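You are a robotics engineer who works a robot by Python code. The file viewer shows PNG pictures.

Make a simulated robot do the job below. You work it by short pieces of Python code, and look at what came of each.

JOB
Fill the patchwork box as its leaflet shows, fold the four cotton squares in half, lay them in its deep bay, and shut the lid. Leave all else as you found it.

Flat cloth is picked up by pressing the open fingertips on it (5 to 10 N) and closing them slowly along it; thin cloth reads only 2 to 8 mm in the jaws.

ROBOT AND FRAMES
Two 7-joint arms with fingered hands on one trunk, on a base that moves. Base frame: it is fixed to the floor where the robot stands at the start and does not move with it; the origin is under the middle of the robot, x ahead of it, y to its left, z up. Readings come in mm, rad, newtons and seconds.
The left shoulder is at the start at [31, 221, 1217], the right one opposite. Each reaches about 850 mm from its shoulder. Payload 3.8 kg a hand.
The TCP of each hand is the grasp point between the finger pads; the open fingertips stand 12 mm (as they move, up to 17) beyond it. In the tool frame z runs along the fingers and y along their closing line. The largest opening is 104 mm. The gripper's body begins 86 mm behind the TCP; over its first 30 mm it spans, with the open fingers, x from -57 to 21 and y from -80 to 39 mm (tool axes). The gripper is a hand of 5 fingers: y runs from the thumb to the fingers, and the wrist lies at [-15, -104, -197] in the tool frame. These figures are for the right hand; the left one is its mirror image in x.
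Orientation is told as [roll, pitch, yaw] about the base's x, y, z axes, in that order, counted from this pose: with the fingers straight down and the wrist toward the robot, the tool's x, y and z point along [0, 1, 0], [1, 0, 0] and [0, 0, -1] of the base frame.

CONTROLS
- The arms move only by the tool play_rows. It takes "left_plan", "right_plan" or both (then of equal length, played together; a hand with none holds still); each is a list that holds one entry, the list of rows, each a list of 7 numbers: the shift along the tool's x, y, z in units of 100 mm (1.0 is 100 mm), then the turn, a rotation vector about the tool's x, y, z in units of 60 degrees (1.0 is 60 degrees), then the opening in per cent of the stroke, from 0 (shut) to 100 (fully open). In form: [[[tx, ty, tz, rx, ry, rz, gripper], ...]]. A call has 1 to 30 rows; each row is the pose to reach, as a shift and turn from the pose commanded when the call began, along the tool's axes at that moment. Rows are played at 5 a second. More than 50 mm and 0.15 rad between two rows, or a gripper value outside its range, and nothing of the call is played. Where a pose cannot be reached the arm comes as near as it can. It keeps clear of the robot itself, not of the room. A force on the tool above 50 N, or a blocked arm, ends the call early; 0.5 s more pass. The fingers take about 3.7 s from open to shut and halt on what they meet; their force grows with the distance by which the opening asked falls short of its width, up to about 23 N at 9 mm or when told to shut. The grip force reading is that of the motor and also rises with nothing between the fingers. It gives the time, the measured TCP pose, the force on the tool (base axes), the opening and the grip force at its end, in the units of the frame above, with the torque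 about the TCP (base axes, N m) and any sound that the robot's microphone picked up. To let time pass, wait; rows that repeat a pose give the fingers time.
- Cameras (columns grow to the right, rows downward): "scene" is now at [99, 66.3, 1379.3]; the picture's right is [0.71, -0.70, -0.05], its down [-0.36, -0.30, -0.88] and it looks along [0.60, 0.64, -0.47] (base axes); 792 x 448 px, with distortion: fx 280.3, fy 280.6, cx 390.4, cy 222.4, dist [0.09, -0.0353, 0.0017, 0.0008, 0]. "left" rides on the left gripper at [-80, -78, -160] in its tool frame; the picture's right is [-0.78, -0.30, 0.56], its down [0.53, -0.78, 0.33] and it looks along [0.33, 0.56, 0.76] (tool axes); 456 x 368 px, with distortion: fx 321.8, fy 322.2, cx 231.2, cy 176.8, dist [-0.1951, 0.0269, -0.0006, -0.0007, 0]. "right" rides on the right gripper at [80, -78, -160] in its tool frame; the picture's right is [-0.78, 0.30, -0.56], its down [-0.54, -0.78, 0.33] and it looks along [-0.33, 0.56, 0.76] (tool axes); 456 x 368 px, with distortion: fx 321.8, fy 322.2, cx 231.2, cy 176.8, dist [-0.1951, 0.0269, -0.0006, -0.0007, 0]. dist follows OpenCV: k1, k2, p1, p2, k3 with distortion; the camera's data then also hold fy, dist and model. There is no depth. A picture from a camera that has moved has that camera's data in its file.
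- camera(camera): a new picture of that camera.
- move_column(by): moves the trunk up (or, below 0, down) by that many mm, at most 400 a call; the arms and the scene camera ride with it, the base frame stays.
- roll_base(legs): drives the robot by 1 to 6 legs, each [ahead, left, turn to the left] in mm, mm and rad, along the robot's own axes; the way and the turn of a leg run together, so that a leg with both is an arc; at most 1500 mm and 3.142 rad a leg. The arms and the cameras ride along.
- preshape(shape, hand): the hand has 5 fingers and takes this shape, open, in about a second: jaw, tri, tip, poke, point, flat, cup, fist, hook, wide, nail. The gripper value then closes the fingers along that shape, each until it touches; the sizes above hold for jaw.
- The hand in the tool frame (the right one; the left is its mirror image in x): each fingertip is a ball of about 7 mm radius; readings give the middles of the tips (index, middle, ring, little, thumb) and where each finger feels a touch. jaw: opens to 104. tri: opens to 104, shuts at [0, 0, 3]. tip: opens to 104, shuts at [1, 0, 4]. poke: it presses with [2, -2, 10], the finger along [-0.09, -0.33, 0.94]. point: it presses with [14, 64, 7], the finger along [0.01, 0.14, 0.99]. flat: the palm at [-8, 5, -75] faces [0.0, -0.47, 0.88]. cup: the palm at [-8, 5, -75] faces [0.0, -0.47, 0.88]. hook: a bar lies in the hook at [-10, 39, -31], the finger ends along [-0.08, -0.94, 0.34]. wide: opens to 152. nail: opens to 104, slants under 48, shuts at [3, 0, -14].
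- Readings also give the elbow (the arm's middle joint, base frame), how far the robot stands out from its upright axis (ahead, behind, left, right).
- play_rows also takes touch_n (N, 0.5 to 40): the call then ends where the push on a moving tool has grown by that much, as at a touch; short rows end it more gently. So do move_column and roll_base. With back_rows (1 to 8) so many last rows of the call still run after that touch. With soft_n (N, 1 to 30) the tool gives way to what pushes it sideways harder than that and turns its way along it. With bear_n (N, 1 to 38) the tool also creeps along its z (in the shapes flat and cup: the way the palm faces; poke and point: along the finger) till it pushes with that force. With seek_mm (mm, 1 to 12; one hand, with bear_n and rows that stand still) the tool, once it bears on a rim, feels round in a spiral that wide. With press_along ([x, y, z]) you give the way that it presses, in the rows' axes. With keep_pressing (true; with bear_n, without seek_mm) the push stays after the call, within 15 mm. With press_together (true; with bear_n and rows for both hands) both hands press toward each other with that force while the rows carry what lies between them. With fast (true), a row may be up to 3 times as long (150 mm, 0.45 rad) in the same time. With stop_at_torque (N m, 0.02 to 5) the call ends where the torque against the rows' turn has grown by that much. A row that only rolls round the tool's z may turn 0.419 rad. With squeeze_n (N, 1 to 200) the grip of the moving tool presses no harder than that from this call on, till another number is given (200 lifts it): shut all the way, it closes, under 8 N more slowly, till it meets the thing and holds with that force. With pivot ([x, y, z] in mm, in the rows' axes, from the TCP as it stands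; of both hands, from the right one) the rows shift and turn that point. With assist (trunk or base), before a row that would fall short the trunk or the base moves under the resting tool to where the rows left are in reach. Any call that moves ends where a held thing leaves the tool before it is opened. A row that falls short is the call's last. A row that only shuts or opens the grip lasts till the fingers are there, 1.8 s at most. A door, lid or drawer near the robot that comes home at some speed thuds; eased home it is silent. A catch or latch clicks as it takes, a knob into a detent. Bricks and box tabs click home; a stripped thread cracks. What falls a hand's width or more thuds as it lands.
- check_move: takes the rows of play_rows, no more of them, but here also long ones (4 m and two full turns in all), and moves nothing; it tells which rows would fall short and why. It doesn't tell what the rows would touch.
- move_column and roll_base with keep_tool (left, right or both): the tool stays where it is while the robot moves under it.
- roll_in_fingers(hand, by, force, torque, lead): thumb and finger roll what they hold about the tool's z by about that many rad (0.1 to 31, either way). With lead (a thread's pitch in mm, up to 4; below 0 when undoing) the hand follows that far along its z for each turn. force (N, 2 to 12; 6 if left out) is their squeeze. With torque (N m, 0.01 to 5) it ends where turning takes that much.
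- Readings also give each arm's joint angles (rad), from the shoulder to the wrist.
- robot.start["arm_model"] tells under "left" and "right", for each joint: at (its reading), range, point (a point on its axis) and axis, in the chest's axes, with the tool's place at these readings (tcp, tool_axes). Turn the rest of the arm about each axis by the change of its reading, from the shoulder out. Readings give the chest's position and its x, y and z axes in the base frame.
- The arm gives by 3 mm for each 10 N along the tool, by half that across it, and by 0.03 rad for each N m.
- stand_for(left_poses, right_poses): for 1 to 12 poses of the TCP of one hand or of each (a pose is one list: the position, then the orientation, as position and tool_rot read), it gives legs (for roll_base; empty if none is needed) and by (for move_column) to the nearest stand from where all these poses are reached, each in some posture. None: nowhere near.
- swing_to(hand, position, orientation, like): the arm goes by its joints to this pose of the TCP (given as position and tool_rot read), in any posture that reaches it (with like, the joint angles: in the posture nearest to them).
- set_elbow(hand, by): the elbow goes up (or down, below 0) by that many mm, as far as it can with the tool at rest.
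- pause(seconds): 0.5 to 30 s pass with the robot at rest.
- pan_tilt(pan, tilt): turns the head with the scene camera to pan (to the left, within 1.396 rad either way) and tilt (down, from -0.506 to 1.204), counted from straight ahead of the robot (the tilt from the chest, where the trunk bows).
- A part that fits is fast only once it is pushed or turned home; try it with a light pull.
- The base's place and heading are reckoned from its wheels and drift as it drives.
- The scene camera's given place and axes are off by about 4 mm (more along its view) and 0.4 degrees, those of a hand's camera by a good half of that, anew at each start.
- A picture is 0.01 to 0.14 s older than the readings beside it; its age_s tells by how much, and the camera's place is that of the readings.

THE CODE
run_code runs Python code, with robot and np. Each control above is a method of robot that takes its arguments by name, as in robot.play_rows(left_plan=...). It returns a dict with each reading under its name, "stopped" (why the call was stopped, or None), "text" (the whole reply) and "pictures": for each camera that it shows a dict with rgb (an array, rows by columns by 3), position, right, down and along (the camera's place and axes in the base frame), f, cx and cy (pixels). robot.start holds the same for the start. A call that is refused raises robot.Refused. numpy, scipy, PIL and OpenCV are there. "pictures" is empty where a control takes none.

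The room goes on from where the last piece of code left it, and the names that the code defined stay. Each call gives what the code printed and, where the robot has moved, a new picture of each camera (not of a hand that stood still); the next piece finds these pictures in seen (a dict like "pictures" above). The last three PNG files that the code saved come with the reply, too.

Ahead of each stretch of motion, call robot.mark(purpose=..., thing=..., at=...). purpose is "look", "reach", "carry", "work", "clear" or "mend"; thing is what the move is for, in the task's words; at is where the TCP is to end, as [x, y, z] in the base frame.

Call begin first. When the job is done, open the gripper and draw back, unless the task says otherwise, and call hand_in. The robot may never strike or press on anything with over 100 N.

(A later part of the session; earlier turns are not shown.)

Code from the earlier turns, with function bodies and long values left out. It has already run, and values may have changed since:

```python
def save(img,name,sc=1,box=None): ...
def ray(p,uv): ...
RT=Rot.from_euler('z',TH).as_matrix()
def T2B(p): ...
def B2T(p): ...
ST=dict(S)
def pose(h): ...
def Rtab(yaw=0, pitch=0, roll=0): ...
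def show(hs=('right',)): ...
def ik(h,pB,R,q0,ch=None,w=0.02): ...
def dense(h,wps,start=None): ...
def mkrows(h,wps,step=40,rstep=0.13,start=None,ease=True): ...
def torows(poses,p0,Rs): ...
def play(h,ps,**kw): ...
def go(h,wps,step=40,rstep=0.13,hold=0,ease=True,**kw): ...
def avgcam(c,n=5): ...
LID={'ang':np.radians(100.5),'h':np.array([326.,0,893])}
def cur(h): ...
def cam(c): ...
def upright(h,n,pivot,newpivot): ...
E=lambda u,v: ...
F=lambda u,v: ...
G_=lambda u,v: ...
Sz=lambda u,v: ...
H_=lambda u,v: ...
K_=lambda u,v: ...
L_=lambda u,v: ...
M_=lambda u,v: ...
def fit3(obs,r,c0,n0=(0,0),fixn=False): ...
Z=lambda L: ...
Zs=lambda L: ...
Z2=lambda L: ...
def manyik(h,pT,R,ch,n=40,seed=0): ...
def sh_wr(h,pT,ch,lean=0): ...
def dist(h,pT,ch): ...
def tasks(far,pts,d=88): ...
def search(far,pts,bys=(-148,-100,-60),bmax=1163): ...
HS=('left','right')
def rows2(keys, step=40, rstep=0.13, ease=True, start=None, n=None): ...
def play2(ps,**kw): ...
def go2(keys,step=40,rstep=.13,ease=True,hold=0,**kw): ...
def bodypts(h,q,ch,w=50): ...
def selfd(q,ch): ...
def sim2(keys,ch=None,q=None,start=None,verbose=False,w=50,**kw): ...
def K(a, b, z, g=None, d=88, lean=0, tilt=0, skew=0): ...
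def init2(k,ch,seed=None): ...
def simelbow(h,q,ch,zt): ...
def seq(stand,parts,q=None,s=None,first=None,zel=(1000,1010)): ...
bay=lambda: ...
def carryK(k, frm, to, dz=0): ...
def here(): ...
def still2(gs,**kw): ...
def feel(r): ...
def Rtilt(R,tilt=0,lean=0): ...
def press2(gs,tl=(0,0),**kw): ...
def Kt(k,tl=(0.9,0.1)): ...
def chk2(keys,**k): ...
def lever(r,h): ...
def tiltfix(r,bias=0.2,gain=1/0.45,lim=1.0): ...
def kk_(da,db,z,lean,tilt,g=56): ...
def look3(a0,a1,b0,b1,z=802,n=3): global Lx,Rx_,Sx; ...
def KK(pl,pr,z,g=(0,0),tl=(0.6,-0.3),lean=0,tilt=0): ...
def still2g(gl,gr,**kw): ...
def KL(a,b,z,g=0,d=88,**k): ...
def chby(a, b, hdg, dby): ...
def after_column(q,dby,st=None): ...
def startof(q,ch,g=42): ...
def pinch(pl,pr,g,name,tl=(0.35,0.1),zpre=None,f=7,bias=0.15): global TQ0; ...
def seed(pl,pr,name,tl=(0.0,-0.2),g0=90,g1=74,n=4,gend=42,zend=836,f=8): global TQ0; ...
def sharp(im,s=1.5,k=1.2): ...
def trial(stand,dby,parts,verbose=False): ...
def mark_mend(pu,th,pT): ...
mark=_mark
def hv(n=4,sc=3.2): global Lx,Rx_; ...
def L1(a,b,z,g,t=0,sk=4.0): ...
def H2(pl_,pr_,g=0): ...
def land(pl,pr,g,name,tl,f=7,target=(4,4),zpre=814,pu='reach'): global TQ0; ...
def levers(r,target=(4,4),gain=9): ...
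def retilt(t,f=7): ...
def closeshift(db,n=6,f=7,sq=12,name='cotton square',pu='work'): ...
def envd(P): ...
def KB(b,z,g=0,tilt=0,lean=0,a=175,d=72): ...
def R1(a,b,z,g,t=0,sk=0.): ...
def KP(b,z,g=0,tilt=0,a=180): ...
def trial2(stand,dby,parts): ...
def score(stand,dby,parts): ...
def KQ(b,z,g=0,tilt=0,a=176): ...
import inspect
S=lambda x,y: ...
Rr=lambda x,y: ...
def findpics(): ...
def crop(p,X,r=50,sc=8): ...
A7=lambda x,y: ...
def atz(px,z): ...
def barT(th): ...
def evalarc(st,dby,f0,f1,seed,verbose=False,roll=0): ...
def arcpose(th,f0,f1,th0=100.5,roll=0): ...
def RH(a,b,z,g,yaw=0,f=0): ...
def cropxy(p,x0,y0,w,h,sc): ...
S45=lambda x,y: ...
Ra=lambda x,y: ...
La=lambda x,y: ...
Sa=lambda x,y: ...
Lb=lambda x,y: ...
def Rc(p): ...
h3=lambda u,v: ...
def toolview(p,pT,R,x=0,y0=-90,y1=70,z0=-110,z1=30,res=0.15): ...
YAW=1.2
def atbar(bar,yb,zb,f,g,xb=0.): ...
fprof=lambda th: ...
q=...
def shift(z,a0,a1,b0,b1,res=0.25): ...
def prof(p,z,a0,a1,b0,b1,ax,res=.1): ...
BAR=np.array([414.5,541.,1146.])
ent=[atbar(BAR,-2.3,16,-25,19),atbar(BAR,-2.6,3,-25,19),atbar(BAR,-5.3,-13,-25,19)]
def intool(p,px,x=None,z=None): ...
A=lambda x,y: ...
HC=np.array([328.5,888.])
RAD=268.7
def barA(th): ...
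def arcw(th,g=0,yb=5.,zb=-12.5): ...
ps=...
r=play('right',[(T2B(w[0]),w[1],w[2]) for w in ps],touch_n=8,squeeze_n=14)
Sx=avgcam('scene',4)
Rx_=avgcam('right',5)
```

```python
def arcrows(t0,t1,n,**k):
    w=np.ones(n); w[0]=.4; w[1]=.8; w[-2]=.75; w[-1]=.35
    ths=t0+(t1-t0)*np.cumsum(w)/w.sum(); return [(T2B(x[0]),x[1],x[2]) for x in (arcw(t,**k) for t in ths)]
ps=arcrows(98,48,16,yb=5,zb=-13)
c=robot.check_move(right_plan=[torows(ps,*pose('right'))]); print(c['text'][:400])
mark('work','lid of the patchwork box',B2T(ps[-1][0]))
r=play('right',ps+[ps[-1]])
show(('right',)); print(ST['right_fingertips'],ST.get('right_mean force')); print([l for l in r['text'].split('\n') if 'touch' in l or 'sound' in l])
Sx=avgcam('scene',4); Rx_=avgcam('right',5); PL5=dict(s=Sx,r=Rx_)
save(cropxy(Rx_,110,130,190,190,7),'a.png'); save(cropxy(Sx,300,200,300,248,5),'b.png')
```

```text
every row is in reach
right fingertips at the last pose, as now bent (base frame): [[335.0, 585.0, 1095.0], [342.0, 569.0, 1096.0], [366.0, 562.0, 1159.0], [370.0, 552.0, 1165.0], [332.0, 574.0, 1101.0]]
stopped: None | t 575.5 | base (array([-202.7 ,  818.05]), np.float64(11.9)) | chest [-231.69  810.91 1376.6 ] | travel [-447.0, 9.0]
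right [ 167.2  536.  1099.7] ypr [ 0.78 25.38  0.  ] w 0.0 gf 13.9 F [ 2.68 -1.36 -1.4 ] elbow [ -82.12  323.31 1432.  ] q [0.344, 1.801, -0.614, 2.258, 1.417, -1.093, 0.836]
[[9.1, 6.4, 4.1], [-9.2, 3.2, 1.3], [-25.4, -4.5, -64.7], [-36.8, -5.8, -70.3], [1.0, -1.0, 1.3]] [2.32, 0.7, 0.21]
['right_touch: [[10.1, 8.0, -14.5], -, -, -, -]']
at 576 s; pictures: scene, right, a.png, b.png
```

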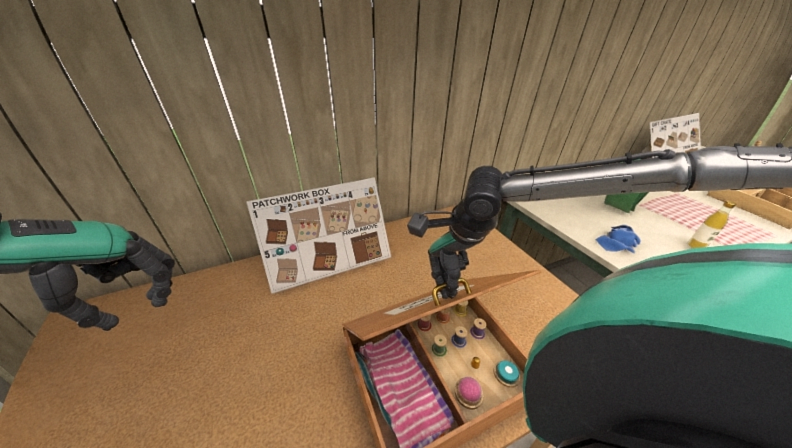

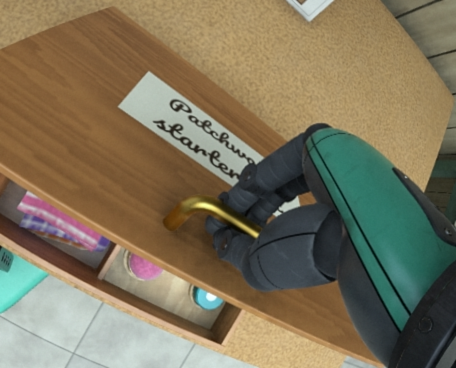

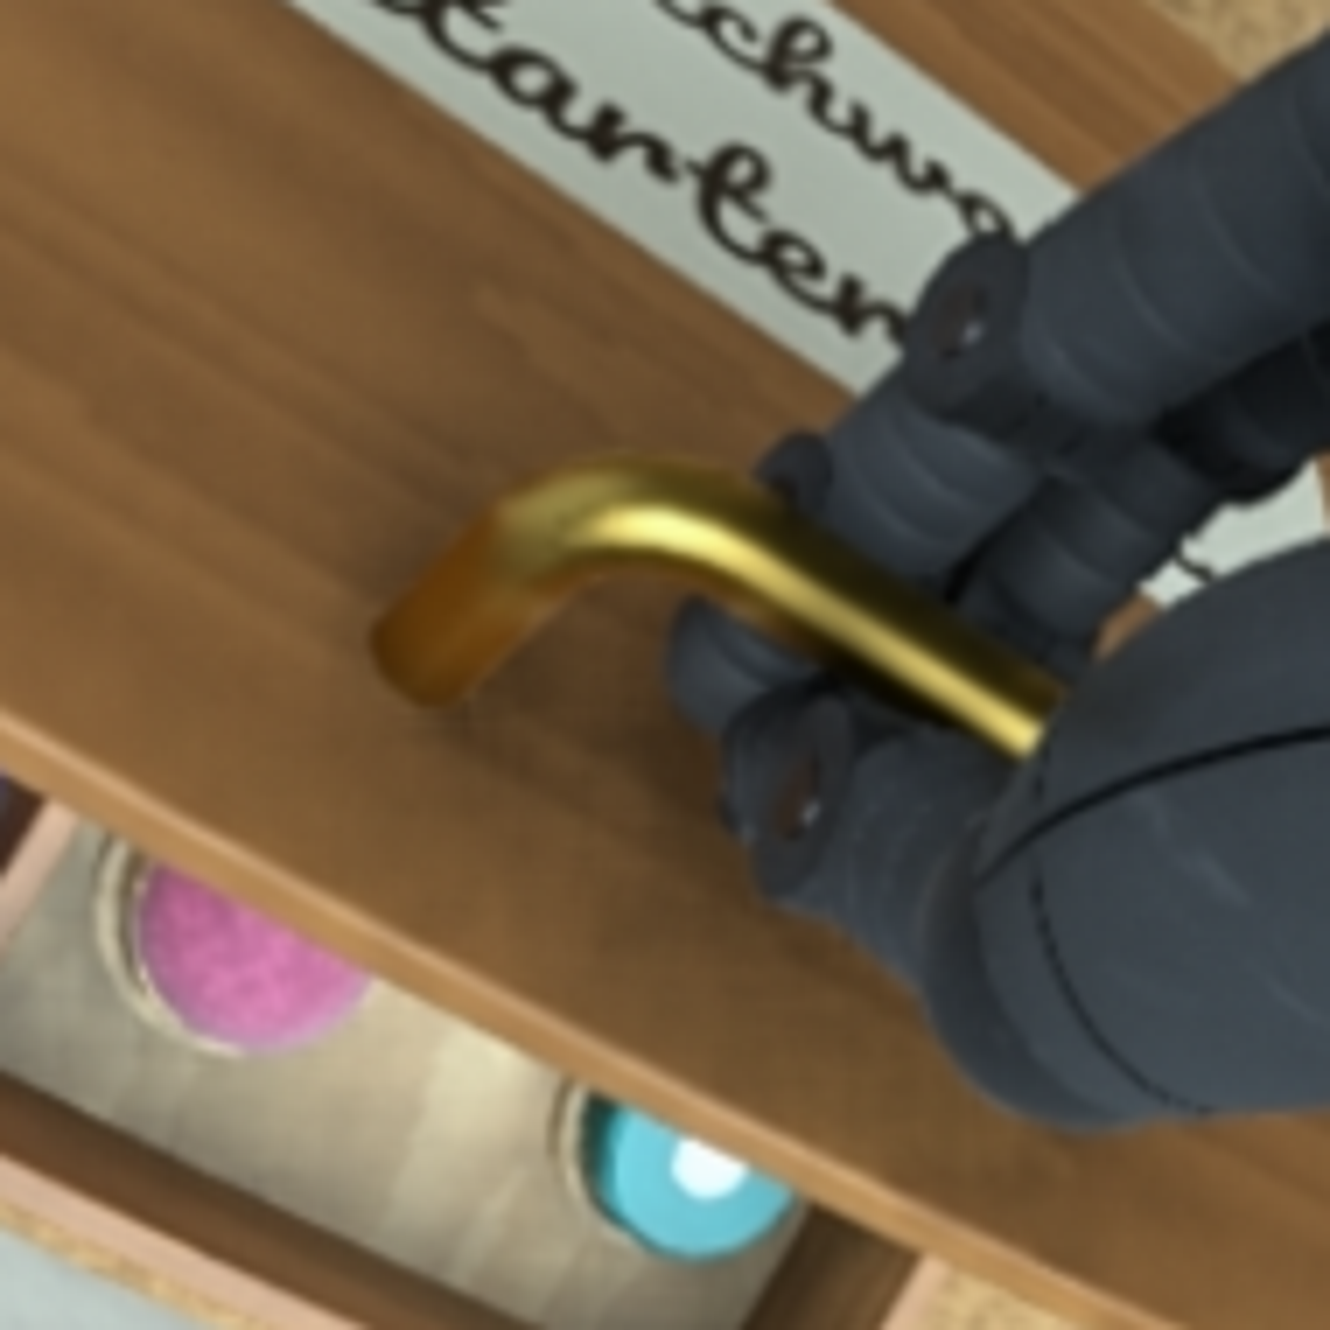

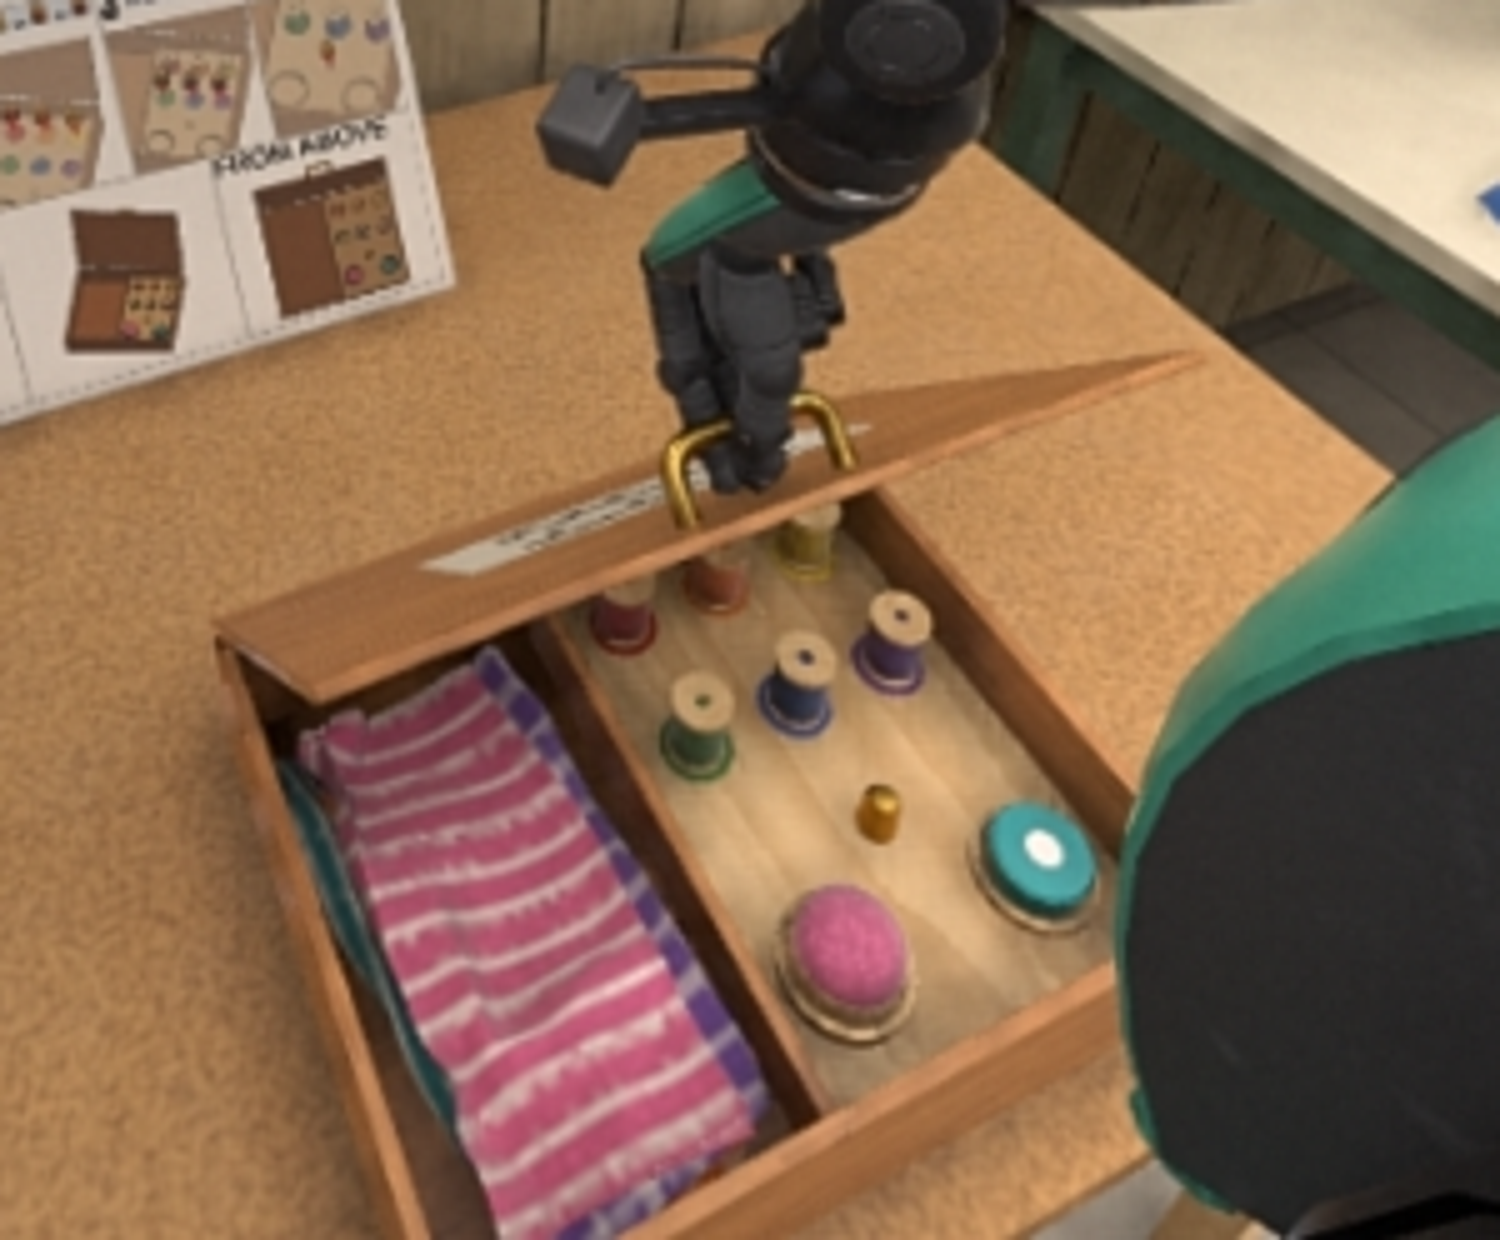

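```python
fprof=lambda th: float(np.interp(th,[0,8,18,30,100.5],[-17,-20,-25,-25.5,-25]))
ps=arcrows(48,5,15,yb=3.8,zb=-13.5)
c=robot.check_move(right_plan=[torows(ps,*pose('right'))]); print(c['text'][:60])
mark('work','lid of the patchwork box',arcw(0,yb=3.8,zb=-13.5)[0])
if c['text'].startswith('every'):
    r=play('right',ps)
    show(('right',)); print(ST['right_fingertips']); print([l for l in r['text'].split('\n') if 'touch' in l or 'sound' in l])
Sx=avgcam('scene',4); Rx_=avgcam('right',5); PL6=dict(s=Sx,r=Rx_)
save(cropxy(Rx_,110,130,190,190,7),'a.png'); save(cropxy(Sx,300,240,300,208,5),'b.png')
```

```text
every row is in reach
right fingertips at the last pose, as 
stopped: None | t 578.9 | base (array([-202.74,  817.96]), np.float64(11.9)) | chest [-232.78  811.16 1376.7 ] | travel [-447.0, 9.0]
right [ 56.42 532.72 935.8 ] ypr [ 1.52 18.91 -0.11] w 0.0 gf 13.7 F [-1.47 -0.9   0.9 ] elbow [ -78.73  318.5  1398.8 ] q [0.162, 1.735, -1.166, 2.367, 0.391, -0.728, 1.497]
[[7.3, 3.3, 5.2], [-9.7, 3.6, 1.8], [-25.4, -4.5, -64.7], [-36.8, -5.8, -70.3], [0.2, -2.6, 0.5]]
['right_touch: [[10.4, 5.6, -13.8], -, -, -, -]']
at 579 s; pictures: scene, right, a.png, b.png
```

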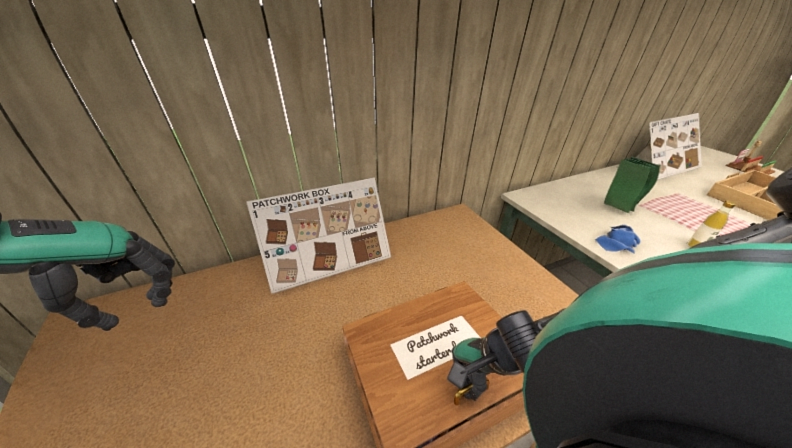

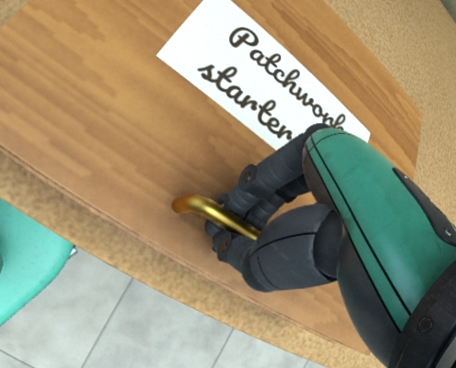

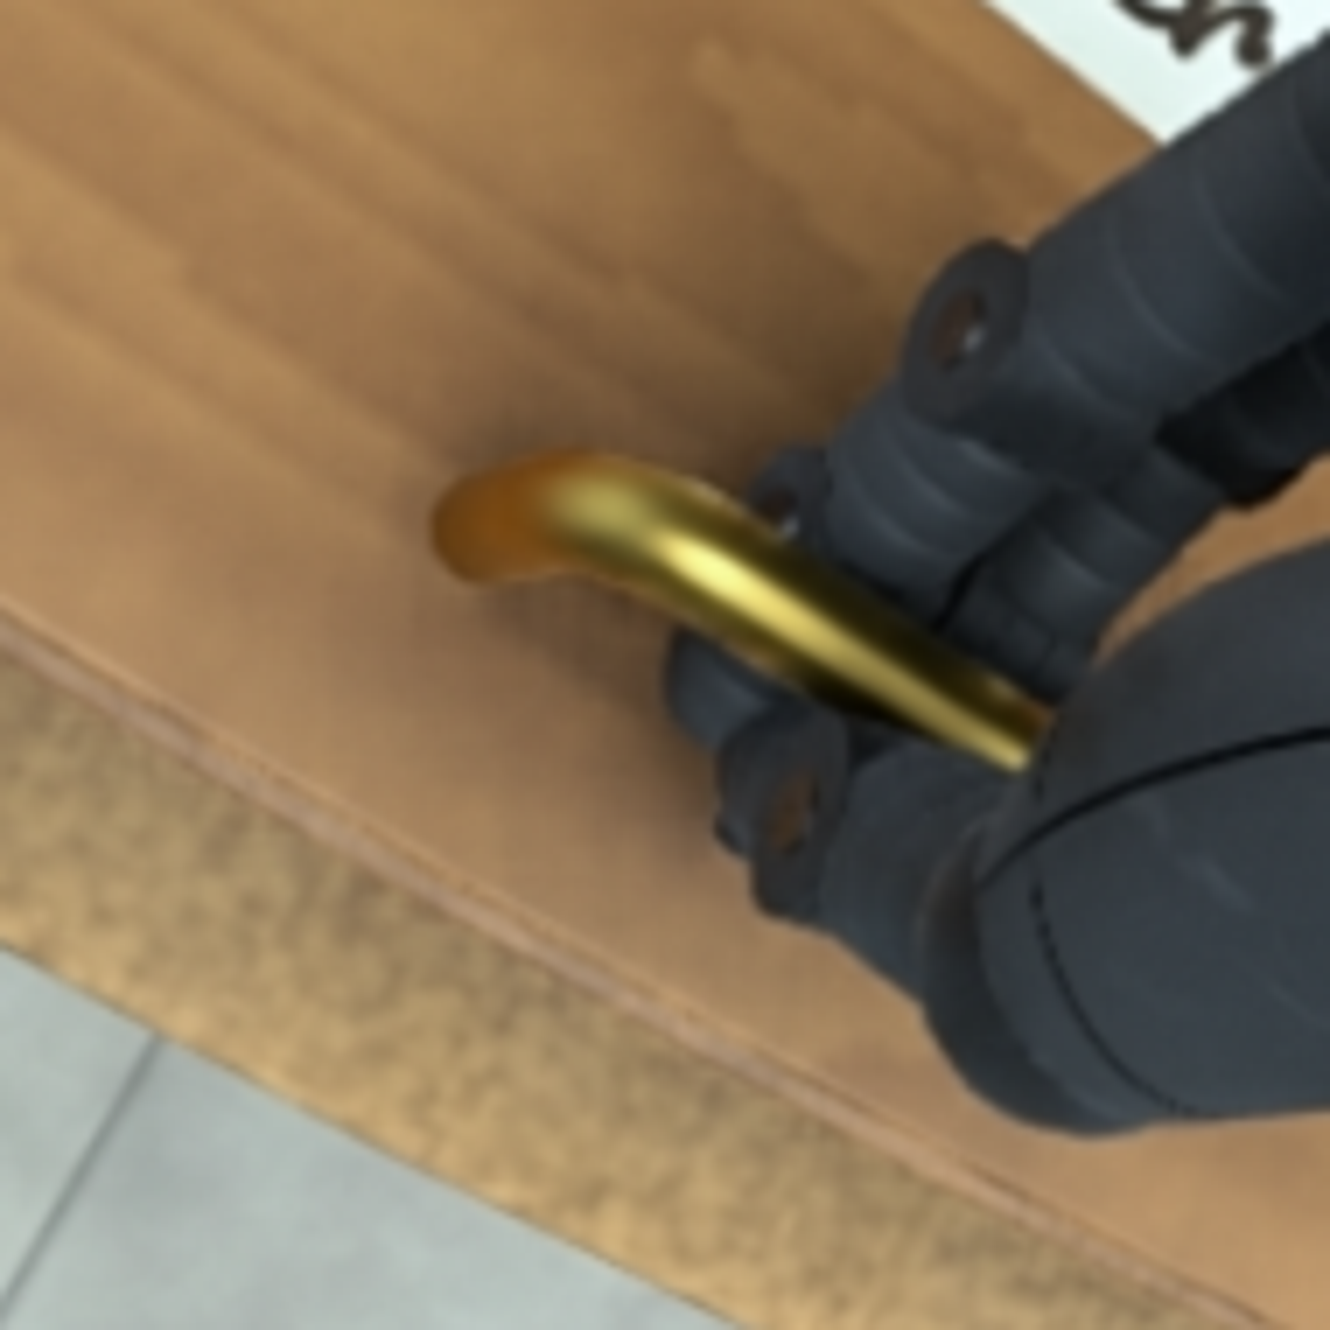

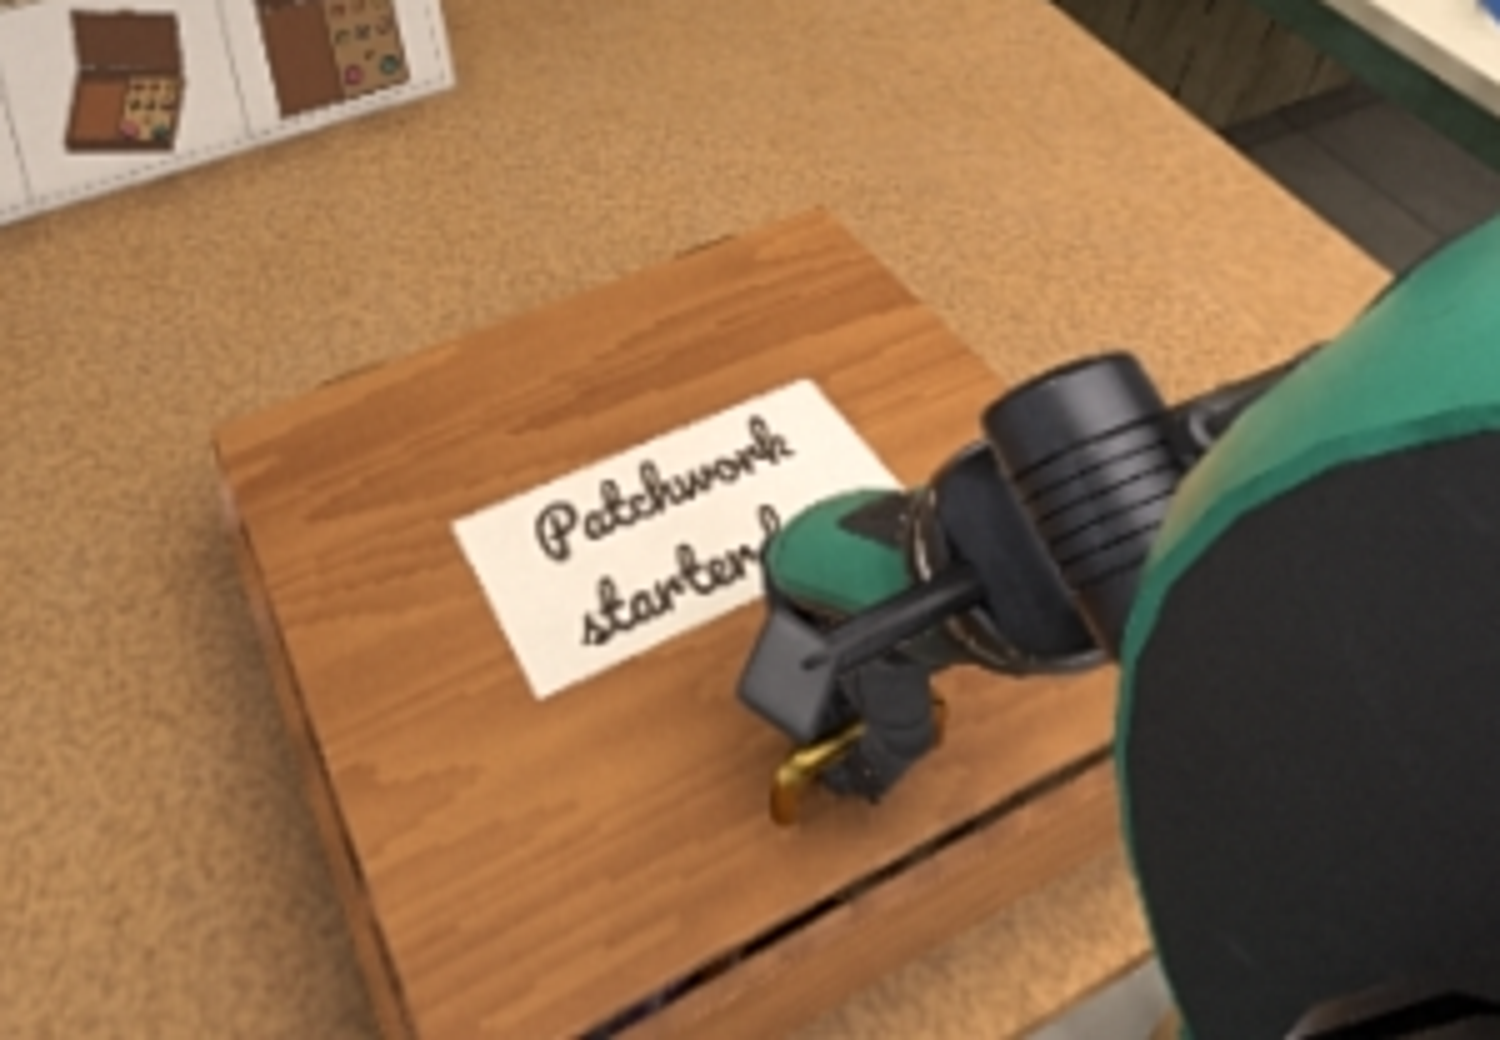

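```python
ps=[(T2B(x[0]),x[1],x[2]) for x in (arcw(t,yb=3.3,zb=-13.5) for t in np.r_[np.linspace(4.2,1,5),np.linspace(.5,-3,8)])]
r=play('right',ps,touch_n=6)
show(('right',)); print(ST['right_fingertips']); print([l for l in r['text'].split('\n') if 'touch' in l or 'sound' in l or 'heard' in l]); print(r['text'][:400])
Sx=avgcam('scene',4); Rx_=avgcam('right',5); Lx=avgcam('left',5); PL7=dict(s=Sx,r=Rx_)
save(cropxy(Lx,260,0,196,170,7),'a.png'); save(cropxy(Sx,300,240,300,208,5),'b.png')
```

```text
STOPPED stopped in row 13 (right hand): the force on the tool changed by as much as was asked; the commanded pose now lies on the row's line, as far along as the tool got
stopped: stopped in row 13 (right hand): the force on the tool changed by as much as was asked; the commanded pose now lies on the row's line, as far along as the tool got | t 582.2 | base (array([-202.7 ,  818.05]), np.float64(11.9)) | chest [-233.28  811.26 1376.7 ] | travel [-447.0, 10.0]
right [ 51.76 533.28 900.8 ] ypr [ 1.24 16.96 -0.23] w 0.0 gf 13.9 F [-3.36 -0.75  3.4 ] elbow [ -75.24  319.3  1368.1 ] q [0.129, 1.63, -1.218, 2.285, 0.209, -0.733, 1.602]
[[8.4, 3.3, 3.4], [-9.9, 2.1, 1.5], [-25.4, -4.5, -64.7], [-36.8, -5.8, -70.3], [-0.1, -3.3, 1.0]]
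[]
clock: 582.2
left_position: [197.0, 989.0, 1239.8]
left_tool_rot: [0.004, -0.004, -0.674]
left_wrist_force: [0.0, 0.2, 0.2]
left_wrist_torque: [-0.03, 0.0, 0.0]
left_gripper_width: 30.2
left_finger_force: 0.1
left_shape: tri
left_fingertips: [[-9.1, 22.2, 3.9], [7.9, 23.2, 3.5], [25.4, -6.9, -55.8], [36.3, -9.6, -61.4], [1.0, -23.0, 2.9]]
left_joint angles: [0.983, 0.632, -0.675, 1.901, 1.424, -1.
at 582 s; pictures: scene, right, a.png, b.png
```

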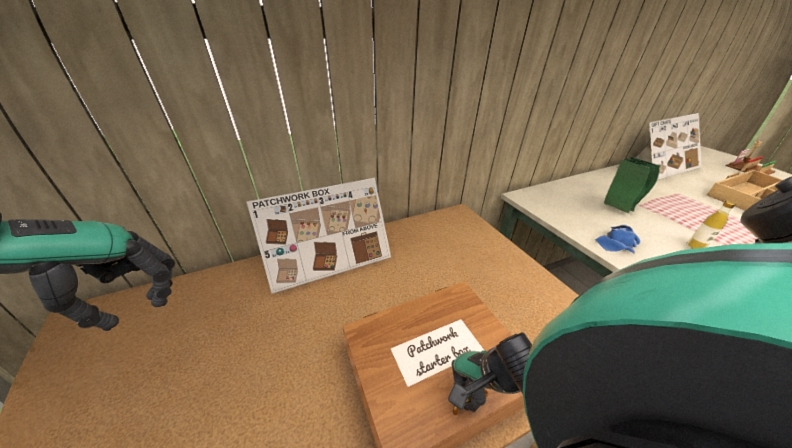

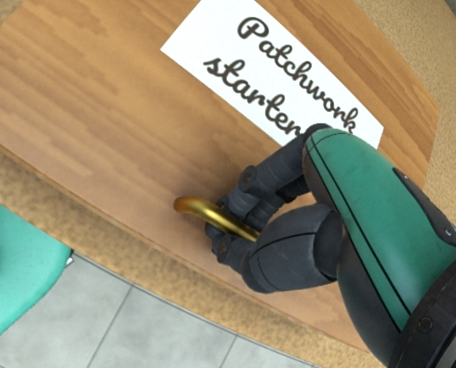

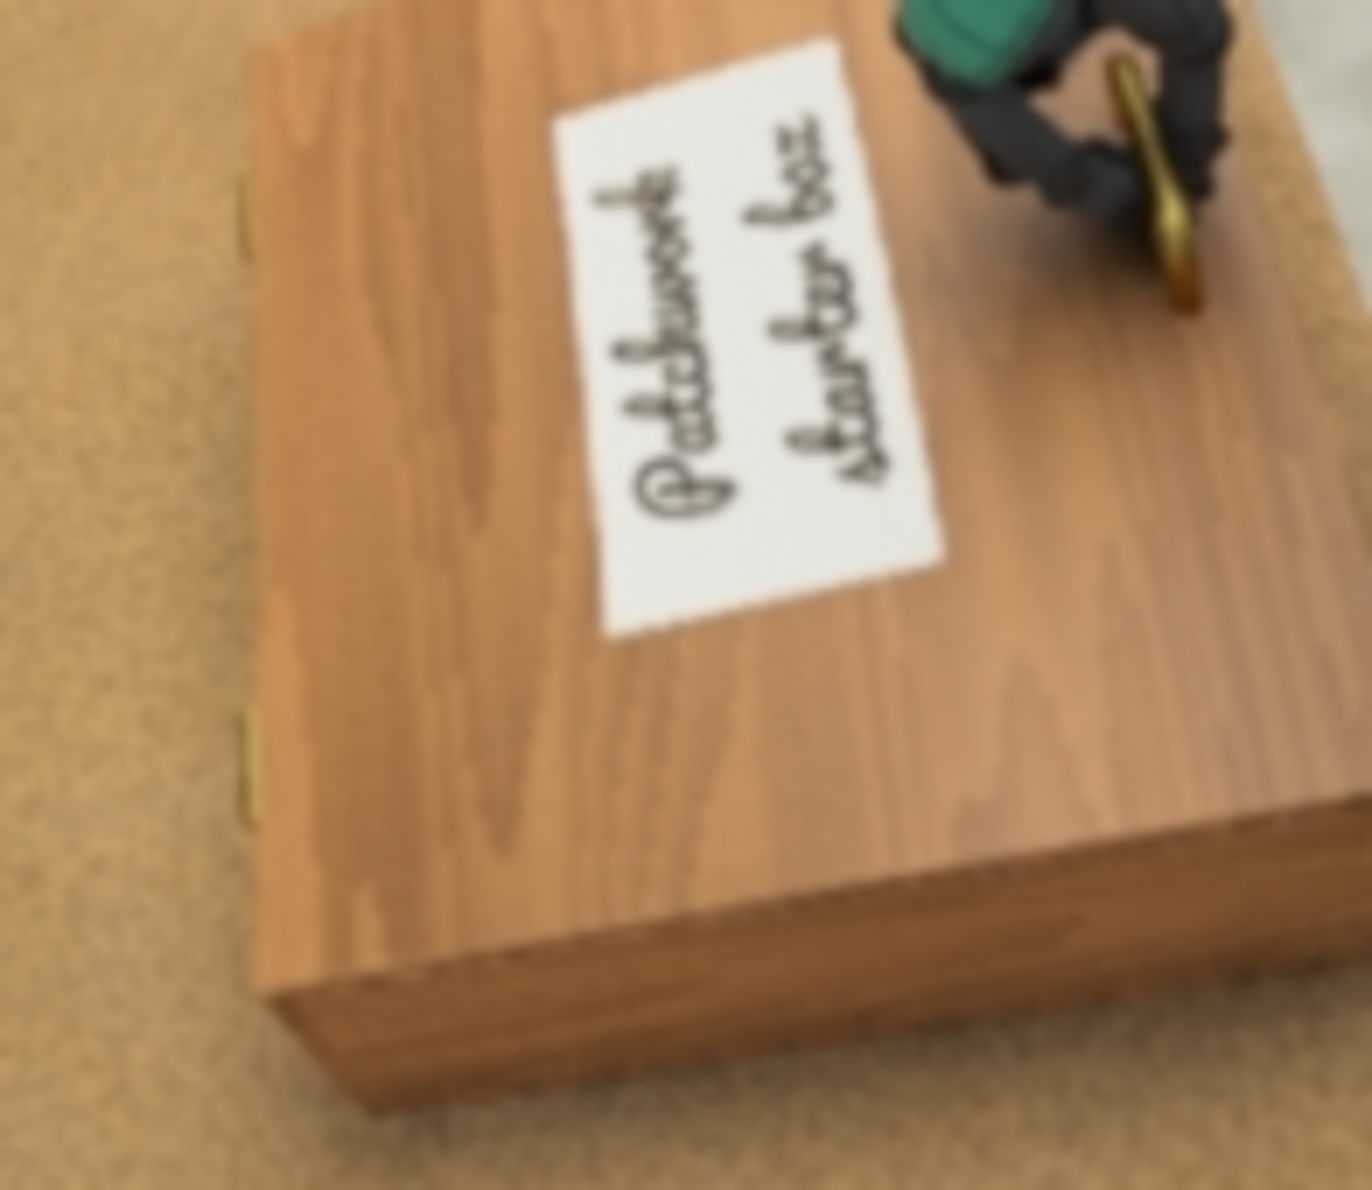

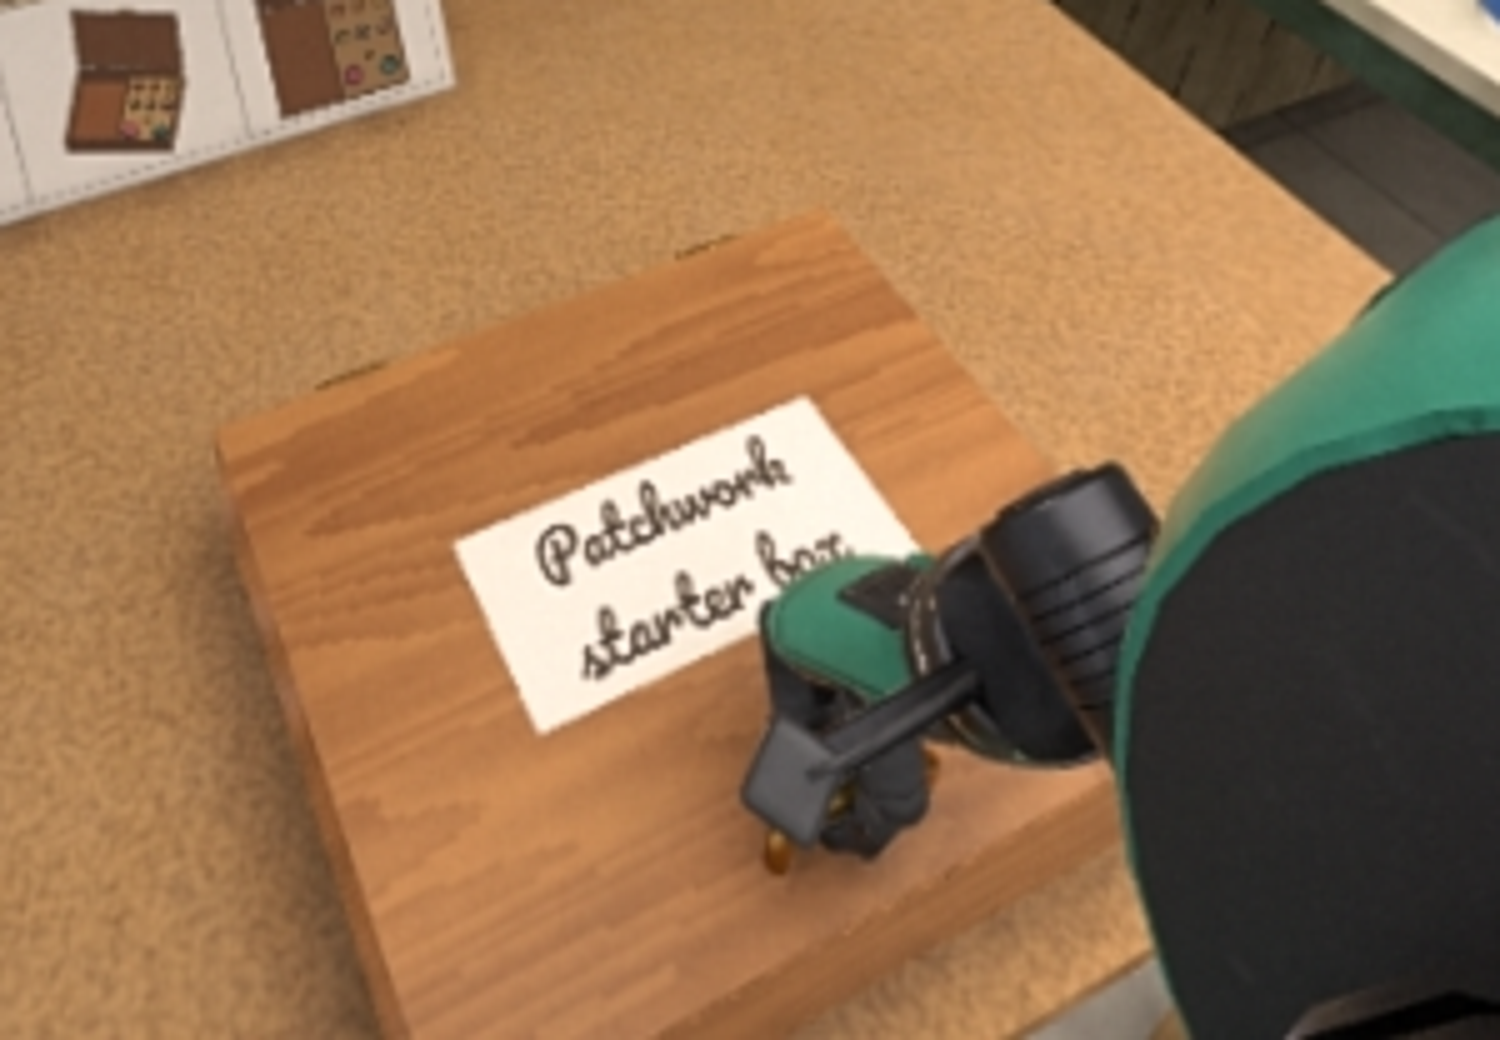

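```python
t,R=pose('right'); tT=B2T(t); M=RT.T@R
rel=[(t+R@np.array([0,y,z]),R,g) for y,z,g in [(-1,-2.5,8),(-1,-5,15),(-.5,-7.5,22),(0,-10,28),(0,-14,32),(0,-24,36),(0,-40,42)]]
ret=[(tT+M@np.array([0,0,-40.])+[12,-18,45],Rtab(YAW,19,0),55),RH(90,430,1050,75,YAW,-19)]
rest=mkrows('right',ret,step=24,start=rel[-1]) if False else None
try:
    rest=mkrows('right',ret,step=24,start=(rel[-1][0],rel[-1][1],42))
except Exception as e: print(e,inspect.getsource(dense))
ps=rel+rest
q=np.array(ST['right_joint angles']); LID['ang']=0.
for p_,R_,g in ps:
    q,e,er,el,wr=ik('right',p_,R_,q); print(B2T(p_).round(),round(g),round(e),el.round(),np.round(q,2).tolist())
c=robot.check_move(right_plan=[torows(ps,*pose('right'))]); print(c['text'][:200])
```

```text
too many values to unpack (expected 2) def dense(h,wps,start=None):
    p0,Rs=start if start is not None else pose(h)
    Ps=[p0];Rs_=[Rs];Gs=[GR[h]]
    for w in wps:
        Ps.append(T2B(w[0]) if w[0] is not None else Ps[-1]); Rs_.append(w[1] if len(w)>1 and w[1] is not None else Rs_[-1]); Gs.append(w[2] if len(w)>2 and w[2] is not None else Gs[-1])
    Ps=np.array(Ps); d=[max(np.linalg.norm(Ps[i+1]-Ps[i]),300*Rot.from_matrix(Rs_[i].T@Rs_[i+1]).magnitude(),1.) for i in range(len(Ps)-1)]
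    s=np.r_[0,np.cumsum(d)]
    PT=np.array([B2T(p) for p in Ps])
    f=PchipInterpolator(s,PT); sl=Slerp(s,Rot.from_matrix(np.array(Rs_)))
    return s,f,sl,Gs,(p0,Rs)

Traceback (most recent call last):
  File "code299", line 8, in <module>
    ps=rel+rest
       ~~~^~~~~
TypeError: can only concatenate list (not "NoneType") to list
at 582 s; pictures: none, as the robot has not moved
```

```python
rest=mkrows('right',ret,step=24,start=(rel[-1][0],rel[-1][1]))
gs=np.linspace(48,85,len(rest)); rest=[(p_,R_,float(g)) for (p_,R_,_),g in zip(rest,gs)]
ps=rel+rest
q=np.array(ST['right_joint angles']); LID['ang']=0.; emax=0
for p_,R_,g in ps:
    q,e,er,el,wr=ik('right',p_,R_,q); emax=max(emax,e); print(B2T(p_).round(),round(g),round(e),el.round(),np.round(q,2).tolist())
c=robot.check_move(right_plan=[torows(ps,*pose('right'))]); print(c['text'][:60])
if c['text'].startswith('every') and emax<3:
    mark('clear','lid of the patchwork box',B2T(ps[-1][0]))
    r=play('right',ps)
    show(HS); print([l for l in r['text'].split('\n') if 'touch' in l or 'sound' in l or 'heard' in l or 'stops so far' in l])
    Sx=avgcam('scene',4); Rx_=avgcam('right',5); Lx=avgcam('left',5)
    save(cropxy(Lx,260,0,196,170,6),'a.png'); save(cropxy(Sx,300,240,300,208,5),'b.png')
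```

```text
[ 52. 533. 903.] 8 0 [ -77.  319. 1370.] [0.13, 1.64, -1.22, 2.29, 0.21, -0.74, 1.6]
[ 52. 533. 906.] 15 0 [ -77.  319. 1372.] [0.13, 1.64, -1.21, 2.3, 0.22, -0.74, 1.6]
[ 53. 533. 908.] 22 0 [ -77.  318. 1374.] [0.14, 1.65, -1.21, 2.3, 0.23, -0.74, 1.59]
[ 55. 533. 910.] 28 0 [ -77.  318. 1375.] [0.14, 1.66, -1.21, 2.31, 0.24, -0.74, 1.58]
[ 56. 533. 914.] 32 0 [ -77.  318. 1379.] [0.14, 1.67, -1.2, 2.32, 0.25, -0.74, 1.58]
[ 59. 534. 924.] 36 0 [ -78.  318. 1387.] [0.15, 1.69, -1.19, 2.34, 0.29, -0.74, 1.56]
[ 63. 534. 939.] 42 0 [ -80.  319. 1399.] [0.17, 1.73, -1.17, 2.37, 0.34, -0.73, 1.53]
[ 67. 531. 951.] 48 0 [ -82.  319. 1412.] [0.18, 1.78, -1.14, 2.39, 0.41, -0.72, 1.5]
[ 72. 522. 972.] 53 0 [ -87.  322. 1435.] [0.19, 1.86, -1.1, 2.41, 0.54, -0.68, 1.43]
[ 77. 511. 991.] 59 0 [ -92.  327. 1461.] [0.2, 1.94, -1.07, 2.43, 0.66, -0.62, 1.35]
[  81.  496. 1008.] 64 0 [ -98.  335. 1486.] [0.2, 2.04, -1.04, 2.43, 0.76, -0.55, 1.29]
[  85.  479. 1023.] 69 0 [-103.  346. 1510.] [0.18, 2.13, -1.03, 2.42, 0.86, -0.47, 1.22]
[  87.  460. 1036.] 74 0 [-103.  359. 1533.] [0.14, 2.22, -1.01, 2.39, 0.97, -0.37, 1.14]
[  89.  440. 1046.] 80 0 [ -97.  375. 1555.] [0.07, 2.3, -0.99, 2.36, 1.09, -0.25, 1.05]
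[  90.  430. 1050.] 85 0 [ -90.  385. 1564.] [0.03, 2.35, -0.98, 2.34, 1.14, -0.19, 1.01]
every row is in reach
right fingertips at the last pose, as 
stopped: None | t 585.7 | base (array([-202.7 ,  818.05]), np.float64(11.9)) | chest [-232.26  811.37 1376.7 ] | travel [-447.0, 10.0]
left [ 202.47  970.99 1239.5 ] ypr [-61.62  -0.23   0.23] w 30.2 gf 0.1 F [0.22 0.01 0.  ] elbow [ -58.8  1235.62 1259.  ] q [0.983, 0.632, -0.675, 1.901, 1.424, -1.552, -0.279]
right [  93.83  429.17 1049.5 ] ypr [ 0.84 18.91  0.29] w 88.9 gf 0.0 F [1.4  0.49 0.6 ] elbow [ -87.27  385.13 1564.2 ] q [0.016, 2.346, -0.977, 2.332, 1.164, -0.178, 0.998]
['stops so far: 3, the hardest at 89 N']
at 586 s; pictures: scene, right, a.png, b.png
```

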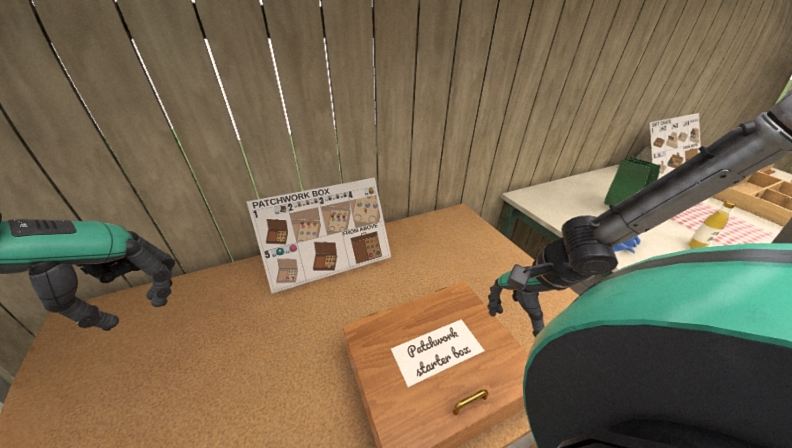

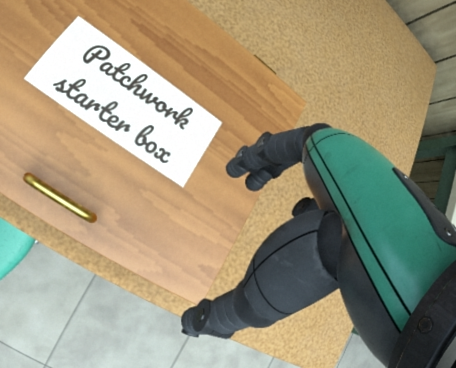

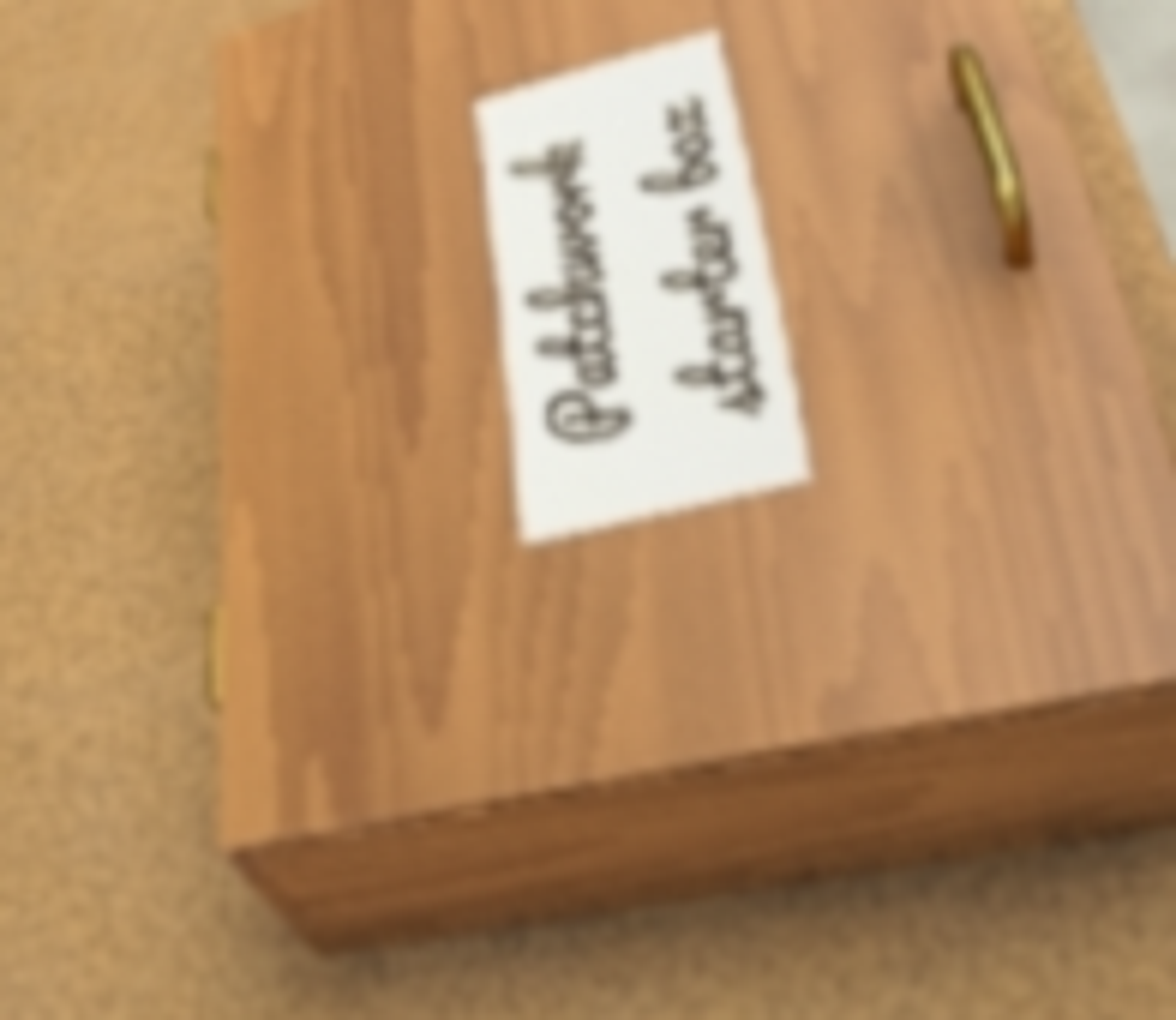

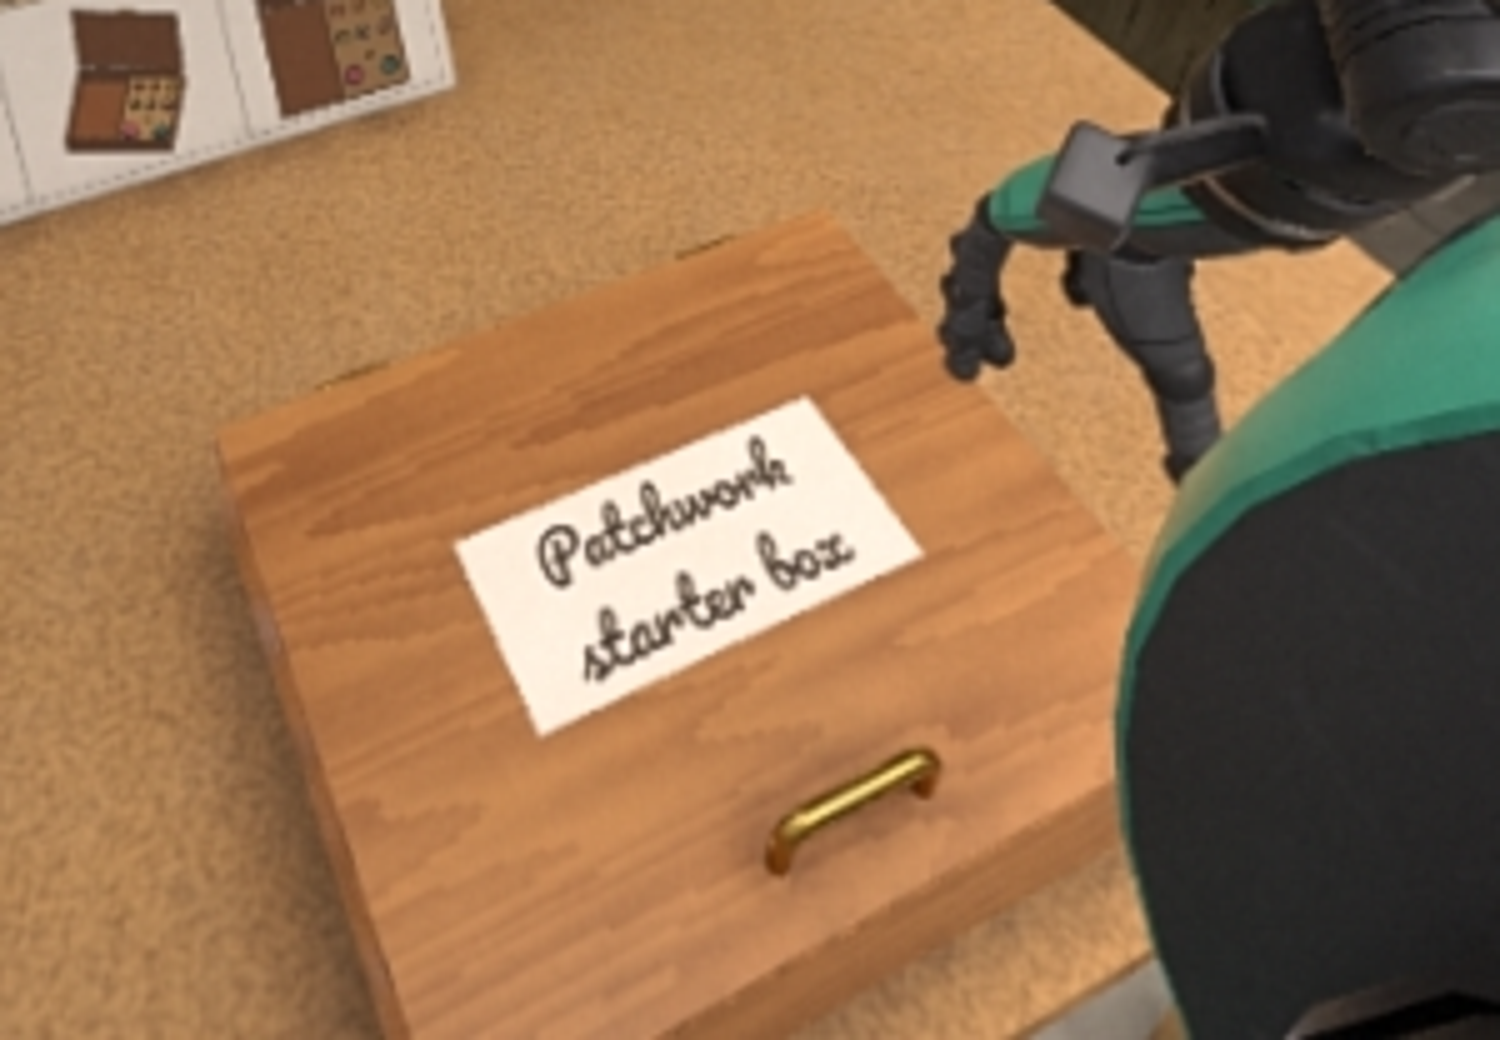

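Request:
hand_in()

```text
Handed in.
```

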